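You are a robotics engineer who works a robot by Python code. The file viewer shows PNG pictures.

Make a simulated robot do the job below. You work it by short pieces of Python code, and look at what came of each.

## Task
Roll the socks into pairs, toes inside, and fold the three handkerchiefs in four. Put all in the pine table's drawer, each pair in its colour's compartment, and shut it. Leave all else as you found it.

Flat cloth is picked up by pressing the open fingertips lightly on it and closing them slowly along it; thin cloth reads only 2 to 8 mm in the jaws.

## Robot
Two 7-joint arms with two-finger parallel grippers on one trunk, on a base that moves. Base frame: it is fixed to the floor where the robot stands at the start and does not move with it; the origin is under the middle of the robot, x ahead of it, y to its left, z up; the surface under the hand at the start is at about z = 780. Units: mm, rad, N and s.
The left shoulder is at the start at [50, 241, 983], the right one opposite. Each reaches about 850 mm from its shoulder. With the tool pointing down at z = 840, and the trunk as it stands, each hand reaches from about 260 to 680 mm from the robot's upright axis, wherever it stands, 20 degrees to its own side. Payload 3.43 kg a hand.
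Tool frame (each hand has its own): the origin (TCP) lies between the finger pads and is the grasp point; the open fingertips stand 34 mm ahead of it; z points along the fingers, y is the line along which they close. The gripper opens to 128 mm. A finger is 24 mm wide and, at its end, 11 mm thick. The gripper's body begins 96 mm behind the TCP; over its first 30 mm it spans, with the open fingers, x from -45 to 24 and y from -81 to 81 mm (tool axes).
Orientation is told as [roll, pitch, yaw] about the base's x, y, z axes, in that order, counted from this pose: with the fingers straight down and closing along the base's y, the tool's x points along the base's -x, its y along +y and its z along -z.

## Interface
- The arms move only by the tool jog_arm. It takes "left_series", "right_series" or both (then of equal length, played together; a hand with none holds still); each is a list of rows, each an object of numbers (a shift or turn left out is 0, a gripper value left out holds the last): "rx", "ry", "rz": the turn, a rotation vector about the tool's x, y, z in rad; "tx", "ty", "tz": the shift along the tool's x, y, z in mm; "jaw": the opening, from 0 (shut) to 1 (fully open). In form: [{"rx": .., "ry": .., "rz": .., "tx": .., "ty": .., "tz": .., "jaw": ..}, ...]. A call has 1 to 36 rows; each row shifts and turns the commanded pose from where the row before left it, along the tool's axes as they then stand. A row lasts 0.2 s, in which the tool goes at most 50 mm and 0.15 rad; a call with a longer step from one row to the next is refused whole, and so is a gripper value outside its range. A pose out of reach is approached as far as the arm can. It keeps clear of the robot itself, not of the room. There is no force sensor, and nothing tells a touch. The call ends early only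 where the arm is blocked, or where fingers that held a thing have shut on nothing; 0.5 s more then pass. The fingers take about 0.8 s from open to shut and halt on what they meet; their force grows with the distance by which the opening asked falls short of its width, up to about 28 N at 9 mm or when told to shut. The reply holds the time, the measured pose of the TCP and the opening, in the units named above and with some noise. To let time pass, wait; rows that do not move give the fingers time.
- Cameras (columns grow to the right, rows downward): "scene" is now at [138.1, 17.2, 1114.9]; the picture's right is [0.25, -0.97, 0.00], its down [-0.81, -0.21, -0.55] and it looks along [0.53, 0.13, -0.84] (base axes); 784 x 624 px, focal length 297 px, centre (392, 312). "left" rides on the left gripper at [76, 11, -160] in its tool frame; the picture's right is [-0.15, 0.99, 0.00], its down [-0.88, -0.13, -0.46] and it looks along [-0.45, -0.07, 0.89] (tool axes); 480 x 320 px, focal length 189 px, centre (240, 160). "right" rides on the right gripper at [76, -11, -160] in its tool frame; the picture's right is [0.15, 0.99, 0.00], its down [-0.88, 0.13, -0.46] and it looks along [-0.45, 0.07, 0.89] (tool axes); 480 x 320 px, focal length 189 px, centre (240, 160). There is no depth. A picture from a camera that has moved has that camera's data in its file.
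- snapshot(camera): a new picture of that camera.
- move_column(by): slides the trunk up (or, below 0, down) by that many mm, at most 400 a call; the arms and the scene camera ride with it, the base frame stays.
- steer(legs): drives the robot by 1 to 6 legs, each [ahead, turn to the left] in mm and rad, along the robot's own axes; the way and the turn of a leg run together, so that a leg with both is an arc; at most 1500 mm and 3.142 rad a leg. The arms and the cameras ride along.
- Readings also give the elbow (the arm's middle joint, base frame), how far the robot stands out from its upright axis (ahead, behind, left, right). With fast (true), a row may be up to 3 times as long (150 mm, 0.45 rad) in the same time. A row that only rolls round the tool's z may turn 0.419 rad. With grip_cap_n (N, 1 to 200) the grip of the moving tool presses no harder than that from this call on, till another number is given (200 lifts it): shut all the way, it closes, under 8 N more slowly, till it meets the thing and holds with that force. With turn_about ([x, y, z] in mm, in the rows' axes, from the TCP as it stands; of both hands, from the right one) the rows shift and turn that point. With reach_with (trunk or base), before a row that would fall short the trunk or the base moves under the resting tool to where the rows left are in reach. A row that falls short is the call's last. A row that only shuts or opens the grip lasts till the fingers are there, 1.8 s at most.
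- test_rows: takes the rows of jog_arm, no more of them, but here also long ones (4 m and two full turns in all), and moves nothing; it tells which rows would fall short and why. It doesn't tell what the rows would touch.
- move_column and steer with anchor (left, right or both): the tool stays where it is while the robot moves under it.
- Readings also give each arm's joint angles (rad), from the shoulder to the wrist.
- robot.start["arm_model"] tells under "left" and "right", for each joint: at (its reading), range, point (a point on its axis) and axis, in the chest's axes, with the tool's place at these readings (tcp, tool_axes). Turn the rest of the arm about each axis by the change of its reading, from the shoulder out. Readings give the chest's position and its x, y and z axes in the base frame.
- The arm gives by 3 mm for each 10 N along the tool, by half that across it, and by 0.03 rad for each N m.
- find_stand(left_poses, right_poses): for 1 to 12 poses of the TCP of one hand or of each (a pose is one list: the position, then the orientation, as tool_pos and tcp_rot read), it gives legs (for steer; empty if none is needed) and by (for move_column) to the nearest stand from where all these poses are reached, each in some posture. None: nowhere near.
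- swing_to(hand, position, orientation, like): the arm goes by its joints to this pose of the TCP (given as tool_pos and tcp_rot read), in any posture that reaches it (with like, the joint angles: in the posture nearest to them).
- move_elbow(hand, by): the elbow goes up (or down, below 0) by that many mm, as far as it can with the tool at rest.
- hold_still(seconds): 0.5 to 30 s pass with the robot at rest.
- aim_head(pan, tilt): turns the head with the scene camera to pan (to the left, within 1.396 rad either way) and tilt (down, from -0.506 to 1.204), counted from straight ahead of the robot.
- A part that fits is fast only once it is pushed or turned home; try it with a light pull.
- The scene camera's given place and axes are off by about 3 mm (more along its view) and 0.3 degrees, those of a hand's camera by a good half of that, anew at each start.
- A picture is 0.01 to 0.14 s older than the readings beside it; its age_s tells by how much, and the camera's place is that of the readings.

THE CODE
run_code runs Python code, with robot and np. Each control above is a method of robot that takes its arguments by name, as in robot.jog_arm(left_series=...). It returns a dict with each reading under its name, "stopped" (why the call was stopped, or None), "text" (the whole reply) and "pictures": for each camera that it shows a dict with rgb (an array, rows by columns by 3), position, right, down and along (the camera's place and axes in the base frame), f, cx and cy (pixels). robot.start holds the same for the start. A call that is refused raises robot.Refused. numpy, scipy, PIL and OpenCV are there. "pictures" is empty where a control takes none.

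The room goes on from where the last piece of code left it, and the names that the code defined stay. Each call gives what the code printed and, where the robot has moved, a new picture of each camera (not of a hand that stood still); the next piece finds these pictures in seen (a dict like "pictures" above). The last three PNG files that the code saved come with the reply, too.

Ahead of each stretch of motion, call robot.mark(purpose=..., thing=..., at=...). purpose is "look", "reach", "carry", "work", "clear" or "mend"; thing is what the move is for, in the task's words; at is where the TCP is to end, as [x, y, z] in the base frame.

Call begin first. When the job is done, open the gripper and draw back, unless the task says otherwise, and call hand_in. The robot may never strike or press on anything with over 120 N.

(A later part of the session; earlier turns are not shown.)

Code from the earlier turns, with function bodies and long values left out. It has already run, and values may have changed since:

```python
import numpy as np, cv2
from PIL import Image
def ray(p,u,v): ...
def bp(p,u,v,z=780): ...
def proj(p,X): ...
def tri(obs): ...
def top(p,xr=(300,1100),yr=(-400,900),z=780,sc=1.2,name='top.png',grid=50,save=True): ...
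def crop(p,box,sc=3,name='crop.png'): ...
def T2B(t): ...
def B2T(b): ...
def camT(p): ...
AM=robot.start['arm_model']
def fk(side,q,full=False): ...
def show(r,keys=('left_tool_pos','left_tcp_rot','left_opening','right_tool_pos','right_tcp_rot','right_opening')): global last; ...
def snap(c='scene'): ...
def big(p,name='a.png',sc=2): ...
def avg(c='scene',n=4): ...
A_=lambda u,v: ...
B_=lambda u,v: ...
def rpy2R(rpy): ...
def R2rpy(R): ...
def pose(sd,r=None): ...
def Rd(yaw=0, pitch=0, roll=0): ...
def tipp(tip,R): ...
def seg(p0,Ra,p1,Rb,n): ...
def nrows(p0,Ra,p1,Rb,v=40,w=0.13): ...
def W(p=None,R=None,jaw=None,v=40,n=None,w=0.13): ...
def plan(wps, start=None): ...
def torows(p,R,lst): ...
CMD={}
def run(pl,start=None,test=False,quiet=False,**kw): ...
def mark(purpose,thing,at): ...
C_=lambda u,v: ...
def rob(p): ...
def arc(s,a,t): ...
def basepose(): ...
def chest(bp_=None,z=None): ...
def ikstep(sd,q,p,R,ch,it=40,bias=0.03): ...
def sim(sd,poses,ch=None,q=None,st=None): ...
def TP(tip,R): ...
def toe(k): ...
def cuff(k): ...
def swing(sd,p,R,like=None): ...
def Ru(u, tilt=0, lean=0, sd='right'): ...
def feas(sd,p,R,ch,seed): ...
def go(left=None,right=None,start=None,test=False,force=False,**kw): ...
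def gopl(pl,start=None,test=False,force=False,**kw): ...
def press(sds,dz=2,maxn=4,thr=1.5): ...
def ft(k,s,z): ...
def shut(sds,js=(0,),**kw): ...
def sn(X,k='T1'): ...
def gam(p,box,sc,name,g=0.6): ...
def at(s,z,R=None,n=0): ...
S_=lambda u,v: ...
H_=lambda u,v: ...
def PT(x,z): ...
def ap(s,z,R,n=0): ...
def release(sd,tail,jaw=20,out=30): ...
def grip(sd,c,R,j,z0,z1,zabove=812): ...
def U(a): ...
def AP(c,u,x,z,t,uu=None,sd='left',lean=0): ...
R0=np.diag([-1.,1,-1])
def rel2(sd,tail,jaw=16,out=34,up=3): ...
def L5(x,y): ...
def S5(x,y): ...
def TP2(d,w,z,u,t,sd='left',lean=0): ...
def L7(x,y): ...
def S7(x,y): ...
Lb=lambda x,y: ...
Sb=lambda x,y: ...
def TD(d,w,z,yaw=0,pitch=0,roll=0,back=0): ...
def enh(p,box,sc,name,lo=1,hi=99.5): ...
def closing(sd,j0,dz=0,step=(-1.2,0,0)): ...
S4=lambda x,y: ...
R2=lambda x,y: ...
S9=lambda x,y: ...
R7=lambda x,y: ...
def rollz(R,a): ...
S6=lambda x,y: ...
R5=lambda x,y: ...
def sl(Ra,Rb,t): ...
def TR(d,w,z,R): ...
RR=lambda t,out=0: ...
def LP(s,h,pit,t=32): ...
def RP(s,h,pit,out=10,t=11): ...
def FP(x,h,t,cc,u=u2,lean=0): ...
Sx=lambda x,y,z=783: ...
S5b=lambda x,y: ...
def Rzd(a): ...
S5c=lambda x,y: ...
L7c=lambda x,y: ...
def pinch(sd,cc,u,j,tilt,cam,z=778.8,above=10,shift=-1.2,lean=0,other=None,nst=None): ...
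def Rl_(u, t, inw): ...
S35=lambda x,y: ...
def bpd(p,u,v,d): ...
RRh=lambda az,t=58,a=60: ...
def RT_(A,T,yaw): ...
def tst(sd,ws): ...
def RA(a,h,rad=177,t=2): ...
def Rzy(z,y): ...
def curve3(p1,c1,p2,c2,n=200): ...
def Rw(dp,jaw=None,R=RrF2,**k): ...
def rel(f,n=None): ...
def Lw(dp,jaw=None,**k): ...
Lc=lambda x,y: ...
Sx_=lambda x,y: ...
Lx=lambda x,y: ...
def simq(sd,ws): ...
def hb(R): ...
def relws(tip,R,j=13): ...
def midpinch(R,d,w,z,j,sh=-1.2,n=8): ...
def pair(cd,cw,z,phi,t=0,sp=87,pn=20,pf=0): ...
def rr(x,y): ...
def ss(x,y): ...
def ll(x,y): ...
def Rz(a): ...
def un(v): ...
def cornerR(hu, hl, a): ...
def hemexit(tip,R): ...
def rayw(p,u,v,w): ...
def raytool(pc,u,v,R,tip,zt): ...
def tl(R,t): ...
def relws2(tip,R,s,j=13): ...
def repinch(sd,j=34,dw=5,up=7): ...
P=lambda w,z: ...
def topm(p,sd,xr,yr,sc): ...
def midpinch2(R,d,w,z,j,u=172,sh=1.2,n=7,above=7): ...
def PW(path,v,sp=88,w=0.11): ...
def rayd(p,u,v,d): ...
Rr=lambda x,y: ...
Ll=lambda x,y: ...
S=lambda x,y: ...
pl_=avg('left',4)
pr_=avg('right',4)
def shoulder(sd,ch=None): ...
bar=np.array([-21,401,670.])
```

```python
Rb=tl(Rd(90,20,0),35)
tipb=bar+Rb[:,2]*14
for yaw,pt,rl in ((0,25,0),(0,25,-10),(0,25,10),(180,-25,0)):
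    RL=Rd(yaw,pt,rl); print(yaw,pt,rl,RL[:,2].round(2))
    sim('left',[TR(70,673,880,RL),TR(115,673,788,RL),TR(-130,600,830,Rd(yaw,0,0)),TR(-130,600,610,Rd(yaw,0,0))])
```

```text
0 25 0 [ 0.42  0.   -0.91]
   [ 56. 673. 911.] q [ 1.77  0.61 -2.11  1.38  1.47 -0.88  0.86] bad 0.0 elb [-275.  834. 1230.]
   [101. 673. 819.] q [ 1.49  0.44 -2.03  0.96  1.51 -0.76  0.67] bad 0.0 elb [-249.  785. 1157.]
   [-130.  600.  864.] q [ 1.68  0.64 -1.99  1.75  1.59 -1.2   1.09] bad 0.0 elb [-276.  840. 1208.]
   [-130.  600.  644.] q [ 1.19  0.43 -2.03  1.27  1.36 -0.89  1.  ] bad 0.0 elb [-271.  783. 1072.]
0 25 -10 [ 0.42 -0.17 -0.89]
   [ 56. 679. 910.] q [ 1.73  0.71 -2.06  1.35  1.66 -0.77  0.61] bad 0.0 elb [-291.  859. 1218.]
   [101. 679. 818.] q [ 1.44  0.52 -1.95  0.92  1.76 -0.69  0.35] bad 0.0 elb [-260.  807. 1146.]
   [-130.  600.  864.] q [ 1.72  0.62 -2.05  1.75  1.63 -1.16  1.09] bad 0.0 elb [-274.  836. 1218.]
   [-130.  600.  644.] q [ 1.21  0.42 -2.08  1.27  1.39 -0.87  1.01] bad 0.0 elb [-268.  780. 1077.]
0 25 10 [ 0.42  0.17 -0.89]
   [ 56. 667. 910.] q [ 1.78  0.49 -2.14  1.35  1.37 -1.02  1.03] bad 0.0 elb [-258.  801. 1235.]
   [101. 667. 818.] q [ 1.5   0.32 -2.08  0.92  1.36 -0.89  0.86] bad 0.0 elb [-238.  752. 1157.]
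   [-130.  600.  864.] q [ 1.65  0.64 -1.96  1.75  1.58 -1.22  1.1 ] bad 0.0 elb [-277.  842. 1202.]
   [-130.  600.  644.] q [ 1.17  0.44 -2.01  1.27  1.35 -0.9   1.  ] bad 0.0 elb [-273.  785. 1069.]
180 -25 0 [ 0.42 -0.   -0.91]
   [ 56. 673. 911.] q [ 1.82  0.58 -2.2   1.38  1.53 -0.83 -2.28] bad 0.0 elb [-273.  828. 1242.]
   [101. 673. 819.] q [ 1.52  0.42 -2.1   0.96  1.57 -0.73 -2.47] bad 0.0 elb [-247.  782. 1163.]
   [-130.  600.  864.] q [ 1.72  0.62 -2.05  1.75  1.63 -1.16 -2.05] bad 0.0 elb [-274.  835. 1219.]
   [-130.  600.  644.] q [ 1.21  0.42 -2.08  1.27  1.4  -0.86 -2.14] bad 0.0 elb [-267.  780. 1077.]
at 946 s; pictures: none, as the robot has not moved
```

```python
RL=Rd(0,25,0)
mark('reach','drawer handle',tipp(tipb,Rb))
pre=tipb-Rb[:,2]*42
r=go(left=[W(*TR(-110,590,890,sl(CMD['left'][1],RL,0.6)),jaw=80,v=45),W(*TR(60,673,880,RL),jaw=120,v=40),W(*TR(65,673,870,RL),jaw=120,v=40)],
     right=[W(*TR(-190,350,810,sl(CMD['right'][1],Rb,0.6)),jaw=30,v=40),W(*TR(*(pre-Rb[:,2]*30),Rb),jaw=23,v=35),W(*TR(*pre,Rb),jaw=23,v=15)],start=dict(CMD))
pr_=avg('right',4); 
im=cv2.resize(pr_['rgb'],None,fx=3,fy=3,interpolation=cv2.INTER_CUBIC)
for X in ([-21,341,670],[-21,401,670],[-21,461,670],[13,341,670],[13,461,670]):
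    u,v=(proj(pr_,X)+0.5)*3; cv2.circle(im,(int(u),int(v)),4,(0,255,255),-1)
Image.fromarray(im).save('r.png')
```

```text
15 rows: every row is in reach
left err [-0.5 -0.   0.5] 0.003
right err [-1.1  0.1  0.8] 0.004
t 949.3 stopped: None
  left T [ 50.1 673.  901.3] rot [-0.002, -0.438, -0.257] open 120.0 q [ 1.75  0.62 -2.1   1.4   1.44 -0.87  0.88] elb [-277.  837. 1224.]
  right T [-55.6 379.9 718.5] rot [-0.641, -0.283, 1.517] open 23.5 q [ 0.86  0.5  -1.52  1.51  0.42 -0.7  -0.28] elb [-327.   57. 1004.]
  base T [-589.4  428.5] hd -0.006 chest [-588.5  430.  1188.4]
at 949 s; pictures: scene, right, left, r.png
```

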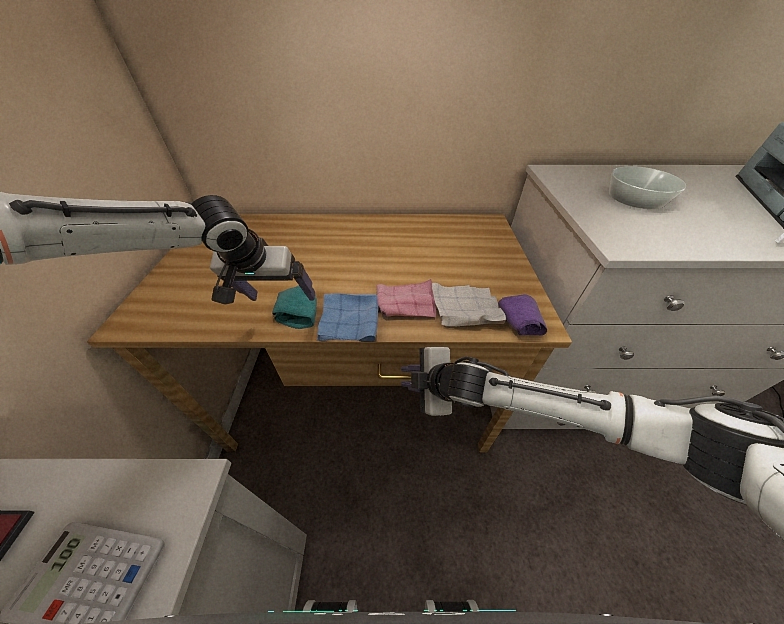

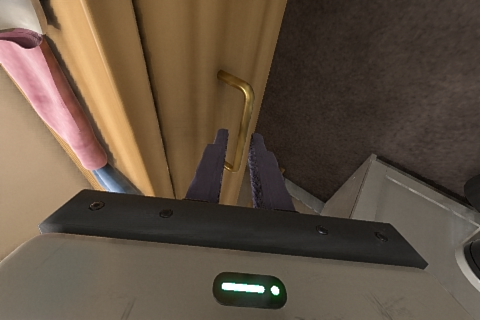

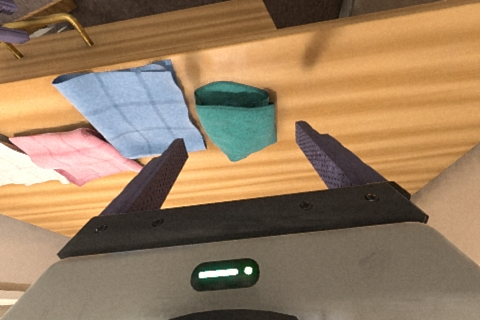

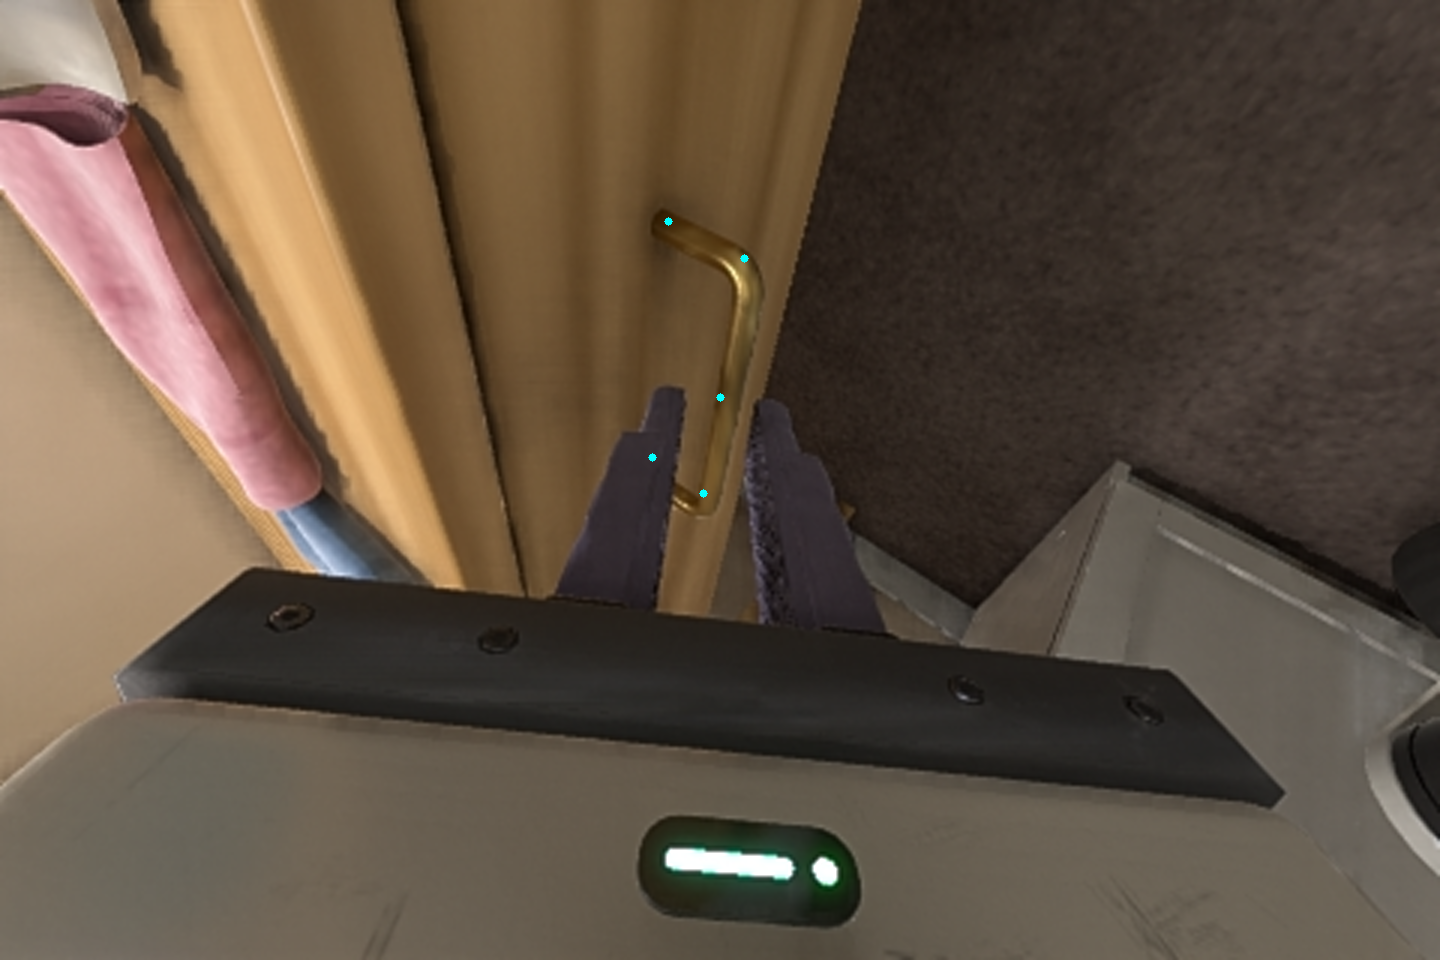

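```python
bar=np.array([-21,401,670.])+Rb[:,1]*3.5
tipb=bar+Rb[:,2]*15+np.array([0.8,0,-0.6])
r=go(right=[W(*TR(*tipb,Rb),jaw=23,v=14),W(jaw=0,n=1),W(jaw=0,n=1)],start=dict(CMD))
print(r['right_opening'])
if 6<r['right_opening']<14:
    mark('work','drawer',tipp(tipb+[-200,0,0],Rb))
    r=go(right=[W(*TR(*(tipb+[-15,0,0]),Rb),jaw=0,v=8),W(*TR(*(tipb+[-180,0,0]),Rb),jaw=0,v=22),W(*TR(*(tipb+[-200,0,0]),Rb),jaw=0,v=10)],start=dict(CMD))
ps=avg('scene',4); big(ps,'s.png',2)
```

```text
6 rows: every row is in reach
right err [-0.8 -0.4  1.1] 0.003
t 952.0 stopped: None
  left T [ 50.  673.  901.3] rot [-0.002, -0.438, -0.258] open 120.0 q [ 1.75  0.62 -2.1   1.4   1.44 -0.87  0.88] elb [-277.  837. 1224.]
  right T [-34.1 394.1 683.1] rot [-0.639, -0.281, 1.52] open 9.9 q [ 0.84  0.38 -1.54  1.28  0.44 -0.6  -0.33] elb [-319.   91.  992.]
  base T [-589.4  428.5] hd -0.006 chest [-588.4  430.2 1188.4]
9.9
12 rows: every row is in reach
right err [0.7 0.6 1.2] 0.008
t 954.7 stopped: None
  left T [ 50.  673.2 901.1] rot [-0.002, -0.438, -0.258] open 120.0 q [ 1.75  0.62 -2.1   1.4   1.44 -0.87  0.88] elb [-277.  837. 1224.]
  right T [-232.6  395.1  683.2] rot [-0.646, -0.278, 1.52] open 9.9 q [ 0.48  0.59 -1.54  1.89 -0.13 -0.95  0.  ] elb [-416.   33.  949.]
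  base T [-589.4  428.5] hd -0.006 chest [-588.2  430.3 1188. ]
at 955 s; pictures: scene, right, s.png
```

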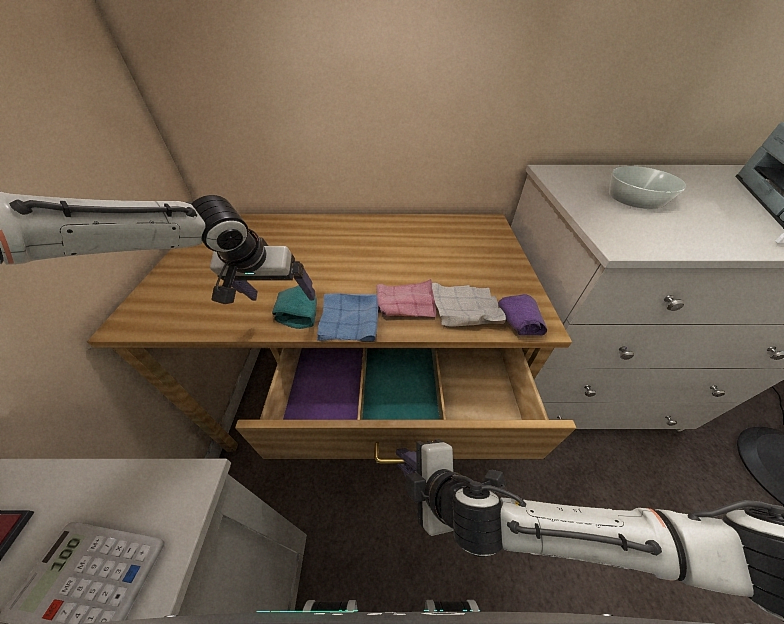

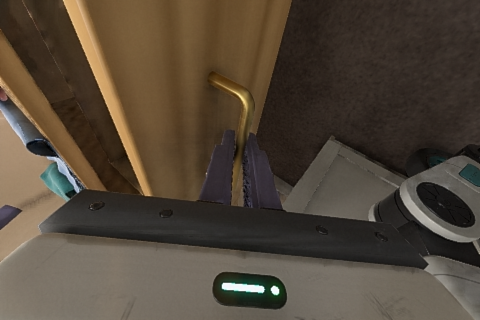

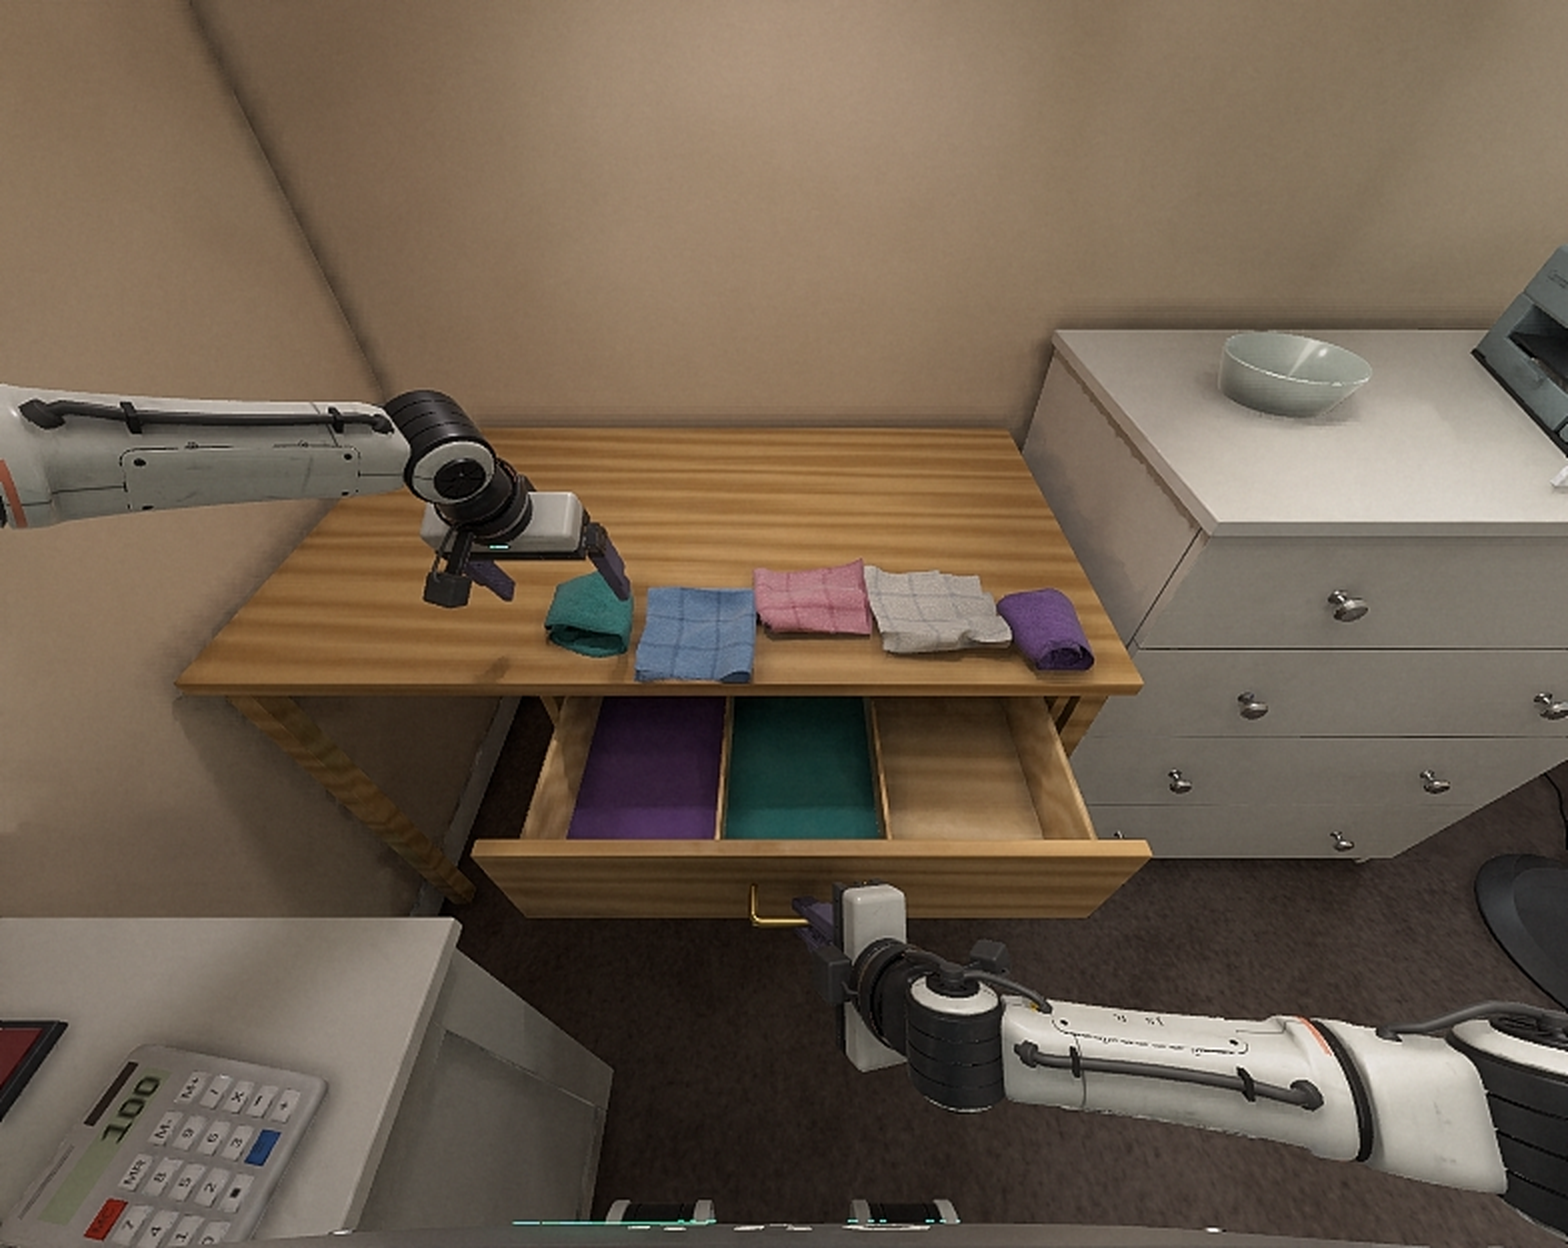

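```python
f2=lambda u,v:((u+0.5)/2-0.5,(v+0.5)/2-0.5)
print(ps['position'])
for nm,u,v in (('frontTL',472,856),('frontTR',1151,857),('frontBL',526,917),('frontBR',1088,918)):
    print(nm,rayd(ps,*f2(u,v),-187).round(1))
for nm,u,v,z in (('backTL',478,842,757),('backTR',1147,841,757),('sb',460,922,800),('sb2',200,918,800),('sb790',460,922,790)):
    print(nm,bp(ps,*f2(u,v),z).round(1))
gam(ps,(220,330,600,480),4,'a.png',0.7)
pl_=avg('left',4); gam(pl_,(0,0,480,200),3,'l.png',0.7)
```

```text
[-437.55923656  429.69054505 1334.7       ]
frontTL [-187.   742.8  744.2]
frontTR [-187.    54.   734.6]
frontBL [-187.   744.2  565.6]
frontBR [-187.    51.5  552.5]
backTL [-178.3  735.2  757. ]
backTR [-180.2   65.   757. ]
sb [-267.1  702.9  800. ]
sb2 [-263.   924.7  800. ]
sb790 [-263.9  708.   790. ]
at 955 s; pictures: a.png, l.png
```

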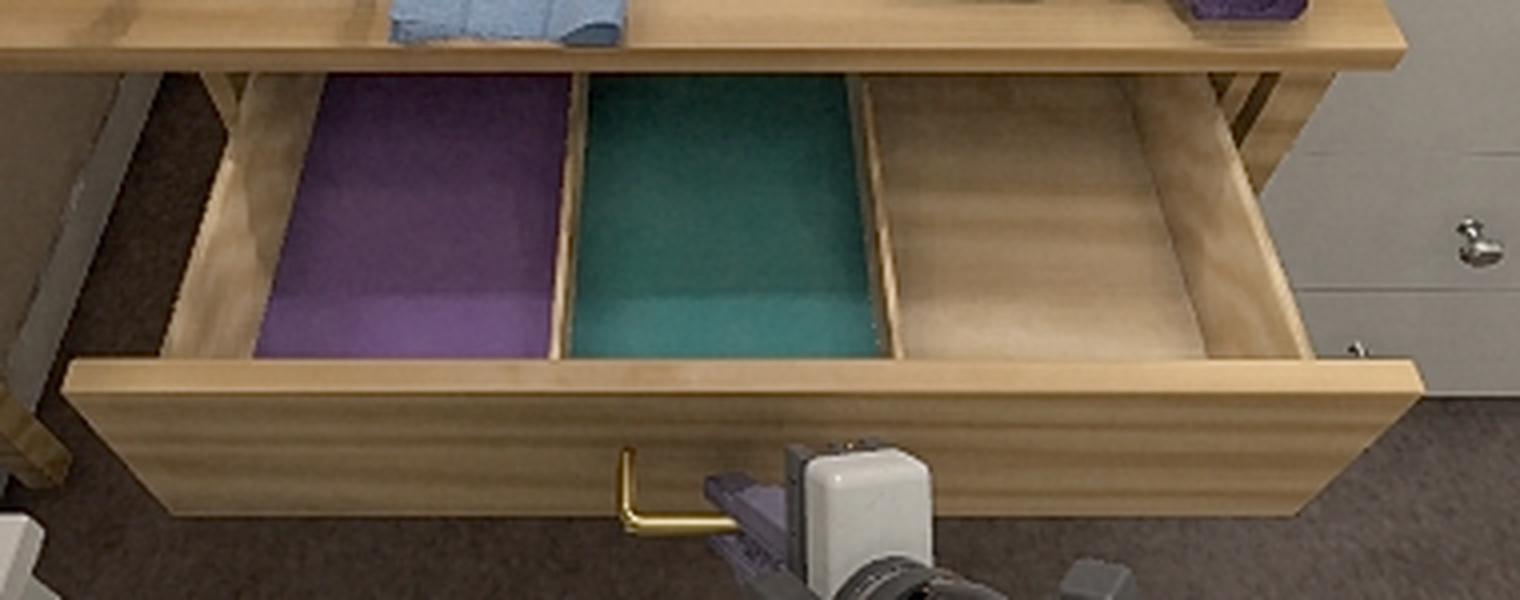

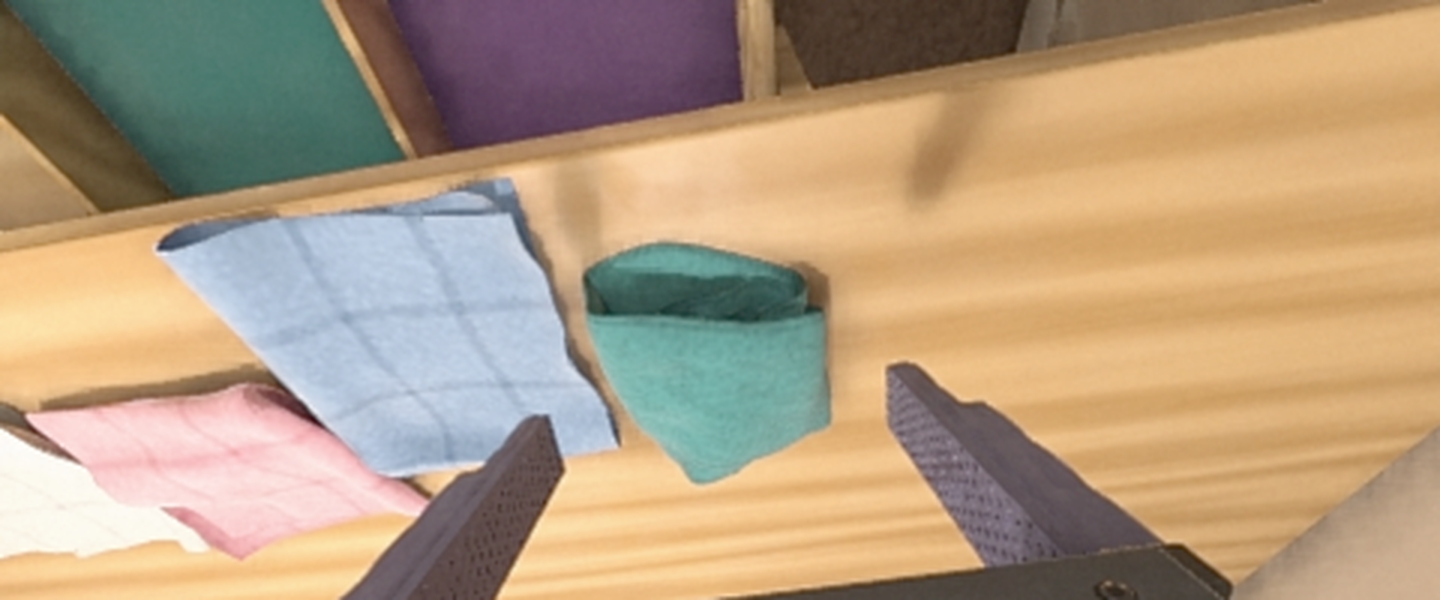

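```python
def wz(p,u,v):
    o,d=ray(p,u,v); return o[1:],d[1:]
def isect(a,b):
    t=np.linalg.solve(np.stack([a[1],-b[1]],1),b[0]-a[0]); return a[0]+a[1]*t[0]
fa=lambda u,v:(220+(u+0.5)/4-0.5,330+(v+0.5)/4-0.5)
f3=lambda u,v:((u+0.5)/3-0.5,(v+0.5)/3-0.5)
L=[('div1 top',(560,300),(375,85)),('div1 floor purple side',(550,300),(420,78)),('left wall floor',(270,300),(740,50)),('left wall top',(180,300),(760,50)),
   ('div2 top',(887,300),(50,168)),('div2 floor teal side',(870,300),(100,115))]
for nm,a,b in L: print(nm,isect(wz(ps,*fa(*a)),wz(pl_,*f3(*b))).round(1))
for z in (580,590,600):
    print(z,[bp(ps,*fa(u,v),z).round() for u,v in((255,357),(328,75),(1205,355),(1125,80),(870,300),(572,300))])
print([bp(ps,*fa(u,v),730).round() for u,v in((163,355),(1305,355),(1315,355),(1195,80))])
```

```text
div1 top [508.3 646.2]
div1 floor purple side [518.9 611. ]
left wall floor [708.4 592.6]
left wall top [710.  720.9]
div2 top [305.7 648.3]
div2 floor teal side [306.8 591.2]
580 [array([-94., 713., 580.]), array([137., 713., 580.]), array([-96.,  89., 580.]), array([129.,  83., 580.]), array([-56., 305., 580.]), array([-55., 508., 580.])]
590 [array([-99., 710., 590.]), array([129., 710., 590.]), array([-100.,   93.,  590.]), array([121.,  88., 590.]), array([-61., 307., 590.]), array([-60., 507., 590.])]
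600 [array([-103.,  706.,  600.]), array([121., 706., 600.]), array([-105.,   98.,  600.]), array([114.,  92., 600.]), array([-66., 308., 600.]), array([-65., 506., 600.])]
[array([-161.,  706.,  730.]), array([-164.,  104.,  730.]), array([-164.,   99.,  730.]), array([ 16., 108., 730.])]
at 955 s; pictures: none, as the robot has not moved
```

```python
mark('work','drawer',tipp(tipb+[-257,0,0],Rb))
r=go(right=[W(*TR(*(tipb+[-245,0,0]),Rb),jaw=0,v=15),W(*TR(*(tipb+[-257,0,0]),Rb),jaw=0,v=6)],start=dict(CMD))
ps=avg('scene',4); gam(ps,(190,260,620,520),3.5,'a.png',0.7)
import linecache
ks=[k for k in linecache.cache if not k.startswith('/')]
print(len(ks),ks[:3],ks[-3:])
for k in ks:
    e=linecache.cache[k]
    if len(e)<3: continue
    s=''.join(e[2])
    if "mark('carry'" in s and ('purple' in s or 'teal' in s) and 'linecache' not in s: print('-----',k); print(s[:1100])
```

```text
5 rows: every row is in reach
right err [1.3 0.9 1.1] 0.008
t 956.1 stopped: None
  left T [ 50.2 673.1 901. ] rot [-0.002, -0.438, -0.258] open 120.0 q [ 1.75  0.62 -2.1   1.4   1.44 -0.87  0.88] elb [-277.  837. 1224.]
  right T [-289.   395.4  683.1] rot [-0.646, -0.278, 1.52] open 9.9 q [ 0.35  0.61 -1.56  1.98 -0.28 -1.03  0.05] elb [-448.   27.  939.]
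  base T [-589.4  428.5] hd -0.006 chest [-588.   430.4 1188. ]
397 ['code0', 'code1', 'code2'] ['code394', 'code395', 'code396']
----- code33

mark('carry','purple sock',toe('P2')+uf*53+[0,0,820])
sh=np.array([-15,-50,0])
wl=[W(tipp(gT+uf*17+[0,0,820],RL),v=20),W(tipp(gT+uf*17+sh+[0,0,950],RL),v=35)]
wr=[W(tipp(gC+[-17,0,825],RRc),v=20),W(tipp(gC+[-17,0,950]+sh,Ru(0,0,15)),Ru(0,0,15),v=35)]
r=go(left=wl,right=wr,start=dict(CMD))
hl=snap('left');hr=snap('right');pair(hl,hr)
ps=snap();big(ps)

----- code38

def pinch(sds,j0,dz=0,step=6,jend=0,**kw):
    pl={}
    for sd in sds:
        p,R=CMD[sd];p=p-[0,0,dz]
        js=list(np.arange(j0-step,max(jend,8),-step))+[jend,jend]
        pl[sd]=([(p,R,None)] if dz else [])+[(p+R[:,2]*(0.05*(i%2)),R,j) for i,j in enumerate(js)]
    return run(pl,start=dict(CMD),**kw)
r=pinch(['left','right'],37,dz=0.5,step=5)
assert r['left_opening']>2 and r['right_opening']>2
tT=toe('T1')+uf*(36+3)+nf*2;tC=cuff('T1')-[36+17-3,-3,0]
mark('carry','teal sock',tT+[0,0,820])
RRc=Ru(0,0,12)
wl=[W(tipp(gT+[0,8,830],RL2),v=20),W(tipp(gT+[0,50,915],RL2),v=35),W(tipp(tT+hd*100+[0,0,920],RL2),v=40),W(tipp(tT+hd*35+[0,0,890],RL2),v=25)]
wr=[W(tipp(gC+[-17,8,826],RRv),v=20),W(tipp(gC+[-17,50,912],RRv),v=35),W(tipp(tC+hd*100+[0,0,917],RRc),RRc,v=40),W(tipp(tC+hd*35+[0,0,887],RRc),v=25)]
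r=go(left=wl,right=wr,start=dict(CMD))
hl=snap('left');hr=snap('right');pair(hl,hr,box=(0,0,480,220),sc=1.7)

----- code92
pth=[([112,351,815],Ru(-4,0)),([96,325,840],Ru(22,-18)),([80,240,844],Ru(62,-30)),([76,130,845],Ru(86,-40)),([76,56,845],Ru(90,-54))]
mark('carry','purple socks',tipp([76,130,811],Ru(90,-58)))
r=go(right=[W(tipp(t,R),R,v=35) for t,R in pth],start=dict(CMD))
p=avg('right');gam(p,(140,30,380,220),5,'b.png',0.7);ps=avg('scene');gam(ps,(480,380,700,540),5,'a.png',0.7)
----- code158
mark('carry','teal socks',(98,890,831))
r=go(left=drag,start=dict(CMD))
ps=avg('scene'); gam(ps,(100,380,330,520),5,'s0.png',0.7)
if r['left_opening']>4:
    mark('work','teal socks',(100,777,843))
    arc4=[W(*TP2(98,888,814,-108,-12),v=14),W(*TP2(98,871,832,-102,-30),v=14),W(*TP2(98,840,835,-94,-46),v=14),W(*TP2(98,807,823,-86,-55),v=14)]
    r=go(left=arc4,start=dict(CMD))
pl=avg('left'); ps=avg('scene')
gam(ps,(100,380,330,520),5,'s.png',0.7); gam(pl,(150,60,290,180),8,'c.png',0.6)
at 956 s; pictures: scene, right, a.png
```

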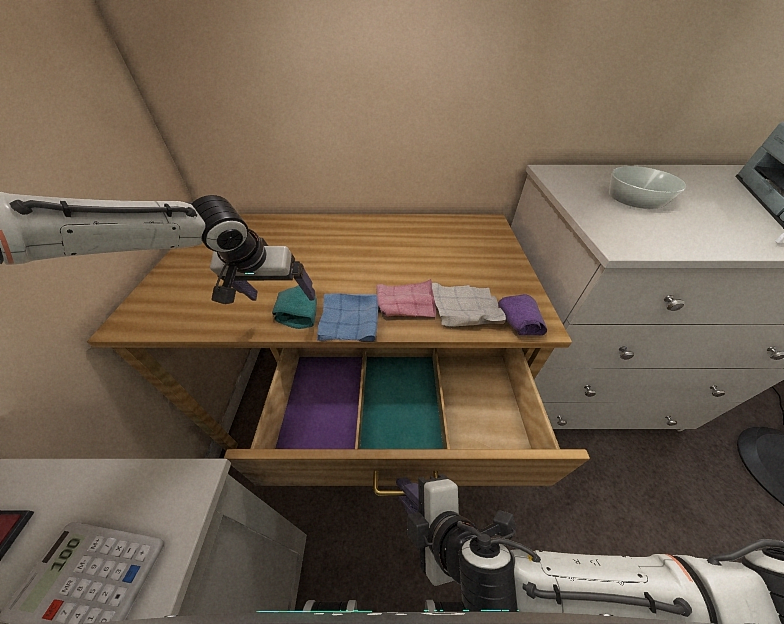

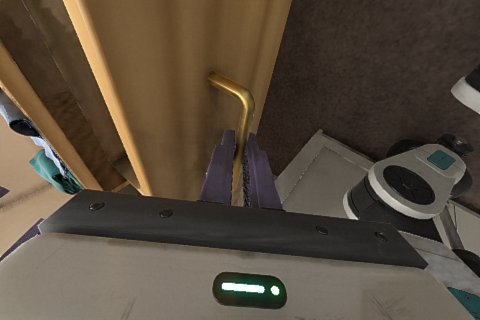

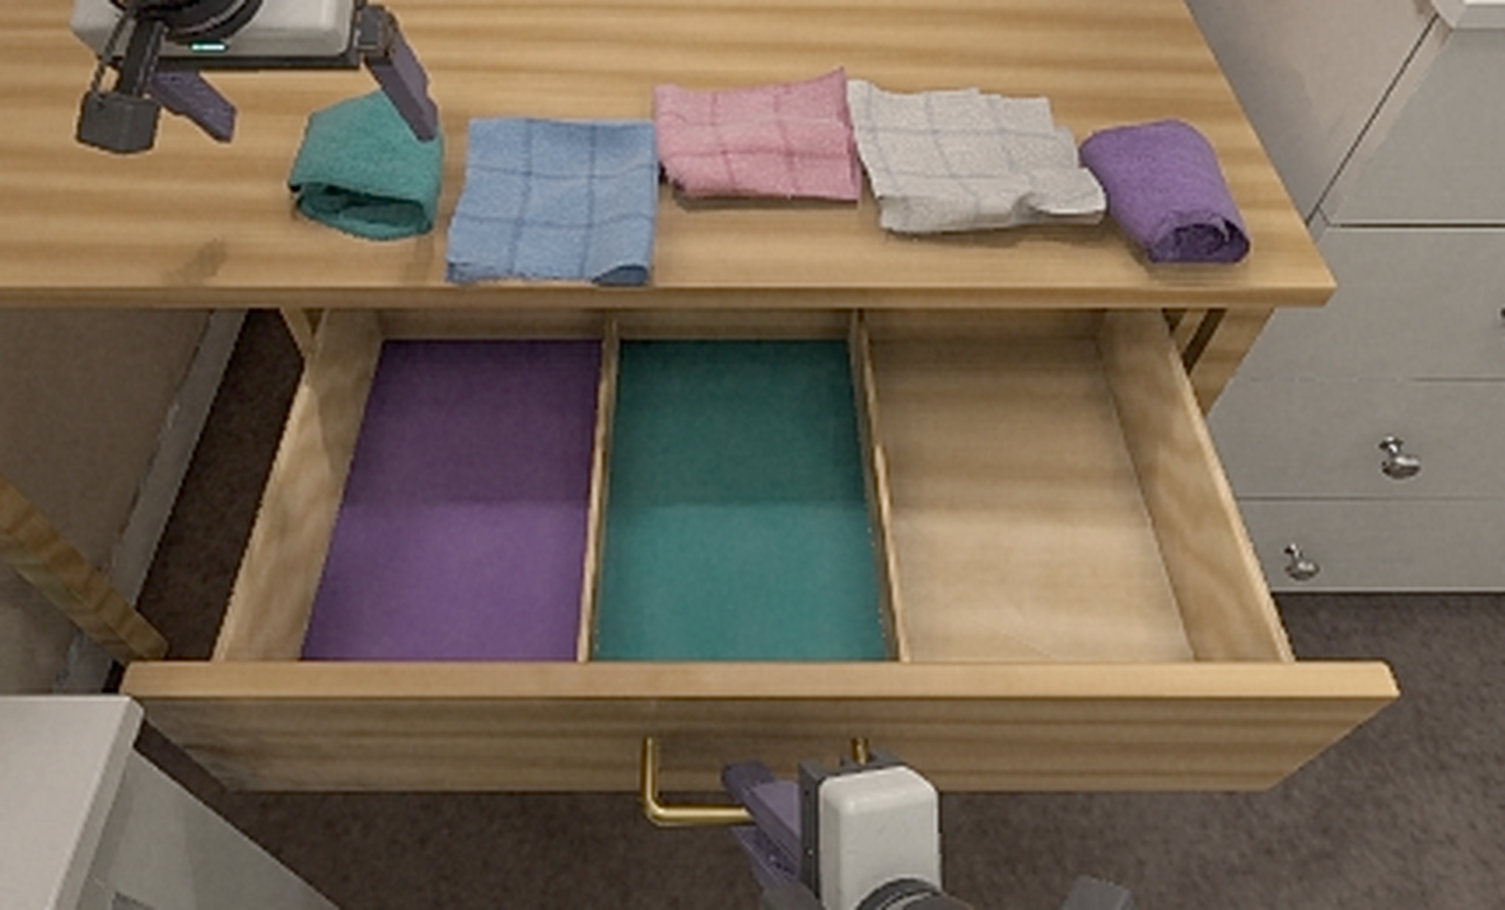

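```python
fa=lambda u,v:(190+(u+0.5)/3.5-0.5,260+(v+0.5)/3.5-0.5)
print([bp(ps,*fa(u,v),591).round() for u,v in((385,340),(600,340),(622,340),(848,340),(875,340),(1095,338),(1195,660))])
print([bp(ps,*fa(u,v),757).round() for u,v in((130,662),(1388,662),(1398,697))])
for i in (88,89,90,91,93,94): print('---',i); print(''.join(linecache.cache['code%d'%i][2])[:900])
top(ps,(-20,260),(20,760),790,2,'t.png',50);
```

```text
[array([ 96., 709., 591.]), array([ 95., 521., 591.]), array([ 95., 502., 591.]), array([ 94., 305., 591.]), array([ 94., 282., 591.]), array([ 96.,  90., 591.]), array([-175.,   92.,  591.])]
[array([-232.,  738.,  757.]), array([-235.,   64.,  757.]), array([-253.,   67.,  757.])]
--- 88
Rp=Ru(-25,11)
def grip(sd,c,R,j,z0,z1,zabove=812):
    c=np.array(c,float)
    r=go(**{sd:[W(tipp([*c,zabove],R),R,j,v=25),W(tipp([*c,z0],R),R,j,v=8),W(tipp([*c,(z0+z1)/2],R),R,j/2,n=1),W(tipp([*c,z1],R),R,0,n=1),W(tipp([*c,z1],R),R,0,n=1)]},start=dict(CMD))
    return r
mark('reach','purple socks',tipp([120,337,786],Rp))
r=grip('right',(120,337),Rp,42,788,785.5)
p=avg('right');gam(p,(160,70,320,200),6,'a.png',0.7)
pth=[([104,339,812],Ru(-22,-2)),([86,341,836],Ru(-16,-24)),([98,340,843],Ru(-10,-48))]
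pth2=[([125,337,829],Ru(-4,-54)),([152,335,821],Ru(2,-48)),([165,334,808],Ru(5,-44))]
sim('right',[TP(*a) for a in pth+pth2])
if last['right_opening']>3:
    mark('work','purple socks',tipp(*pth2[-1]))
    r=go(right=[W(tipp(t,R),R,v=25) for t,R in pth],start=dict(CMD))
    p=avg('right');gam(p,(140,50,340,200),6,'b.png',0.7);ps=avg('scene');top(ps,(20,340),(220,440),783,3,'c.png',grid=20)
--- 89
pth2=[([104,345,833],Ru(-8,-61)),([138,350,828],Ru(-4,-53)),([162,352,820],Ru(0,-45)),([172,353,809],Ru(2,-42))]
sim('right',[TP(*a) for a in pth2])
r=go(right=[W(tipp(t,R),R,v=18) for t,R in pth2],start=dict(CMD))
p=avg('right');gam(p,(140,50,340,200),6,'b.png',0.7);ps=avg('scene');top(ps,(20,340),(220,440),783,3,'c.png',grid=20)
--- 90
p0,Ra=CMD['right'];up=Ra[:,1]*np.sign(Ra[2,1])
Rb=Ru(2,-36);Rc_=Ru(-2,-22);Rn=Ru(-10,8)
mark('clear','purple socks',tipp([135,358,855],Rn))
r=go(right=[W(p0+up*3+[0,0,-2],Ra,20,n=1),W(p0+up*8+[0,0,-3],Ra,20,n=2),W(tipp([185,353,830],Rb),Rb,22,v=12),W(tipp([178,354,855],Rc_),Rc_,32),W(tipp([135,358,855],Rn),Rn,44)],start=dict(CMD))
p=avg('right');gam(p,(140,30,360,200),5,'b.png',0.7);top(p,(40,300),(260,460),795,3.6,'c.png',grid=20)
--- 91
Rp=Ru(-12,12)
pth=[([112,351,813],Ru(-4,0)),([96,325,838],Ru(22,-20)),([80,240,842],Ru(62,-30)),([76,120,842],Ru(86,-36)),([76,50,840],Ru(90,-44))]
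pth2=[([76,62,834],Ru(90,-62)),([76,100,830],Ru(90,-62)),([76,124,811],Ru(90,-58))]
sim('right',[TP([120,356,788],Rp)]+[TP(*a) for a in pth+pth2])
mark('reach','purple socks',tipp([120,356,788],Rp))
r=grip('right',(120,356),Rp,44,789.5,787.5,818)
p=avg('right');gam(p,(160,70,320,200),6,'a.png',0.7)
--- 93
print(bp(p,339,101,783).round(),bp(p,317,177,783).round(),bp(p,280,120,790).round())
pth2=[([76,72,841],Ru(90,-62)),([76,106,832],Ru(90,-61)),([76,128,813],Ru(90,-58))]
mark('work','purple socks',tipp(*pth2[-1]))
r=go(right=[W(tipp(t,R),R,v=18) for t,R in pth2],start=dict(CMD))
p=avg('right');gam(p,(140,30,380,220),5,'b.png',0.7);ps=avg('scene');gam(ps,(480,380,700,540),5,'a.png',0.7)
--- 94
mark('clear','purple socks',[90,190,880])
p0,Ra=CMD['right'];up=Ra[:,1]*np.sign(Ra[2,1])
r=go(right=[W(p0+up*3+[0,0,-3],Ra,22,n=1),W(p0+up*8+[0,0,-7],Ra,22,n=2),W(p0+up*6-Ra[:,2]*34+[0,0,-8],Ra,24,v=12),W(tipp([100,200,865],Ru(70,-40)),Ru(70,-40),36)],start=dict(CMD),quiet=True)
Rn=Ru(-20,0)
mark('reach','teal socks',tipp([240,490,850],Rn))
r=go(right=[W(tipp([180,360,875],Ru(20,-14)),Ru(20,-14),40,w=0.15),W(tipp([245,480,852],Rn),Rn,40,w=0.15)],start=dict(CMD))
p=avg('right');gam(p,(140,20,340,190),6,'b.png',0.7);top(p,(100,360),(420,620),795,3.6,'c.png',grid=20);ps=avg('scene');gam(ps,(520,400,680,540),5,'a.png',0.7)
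at 956 s; pictures: t.png
```

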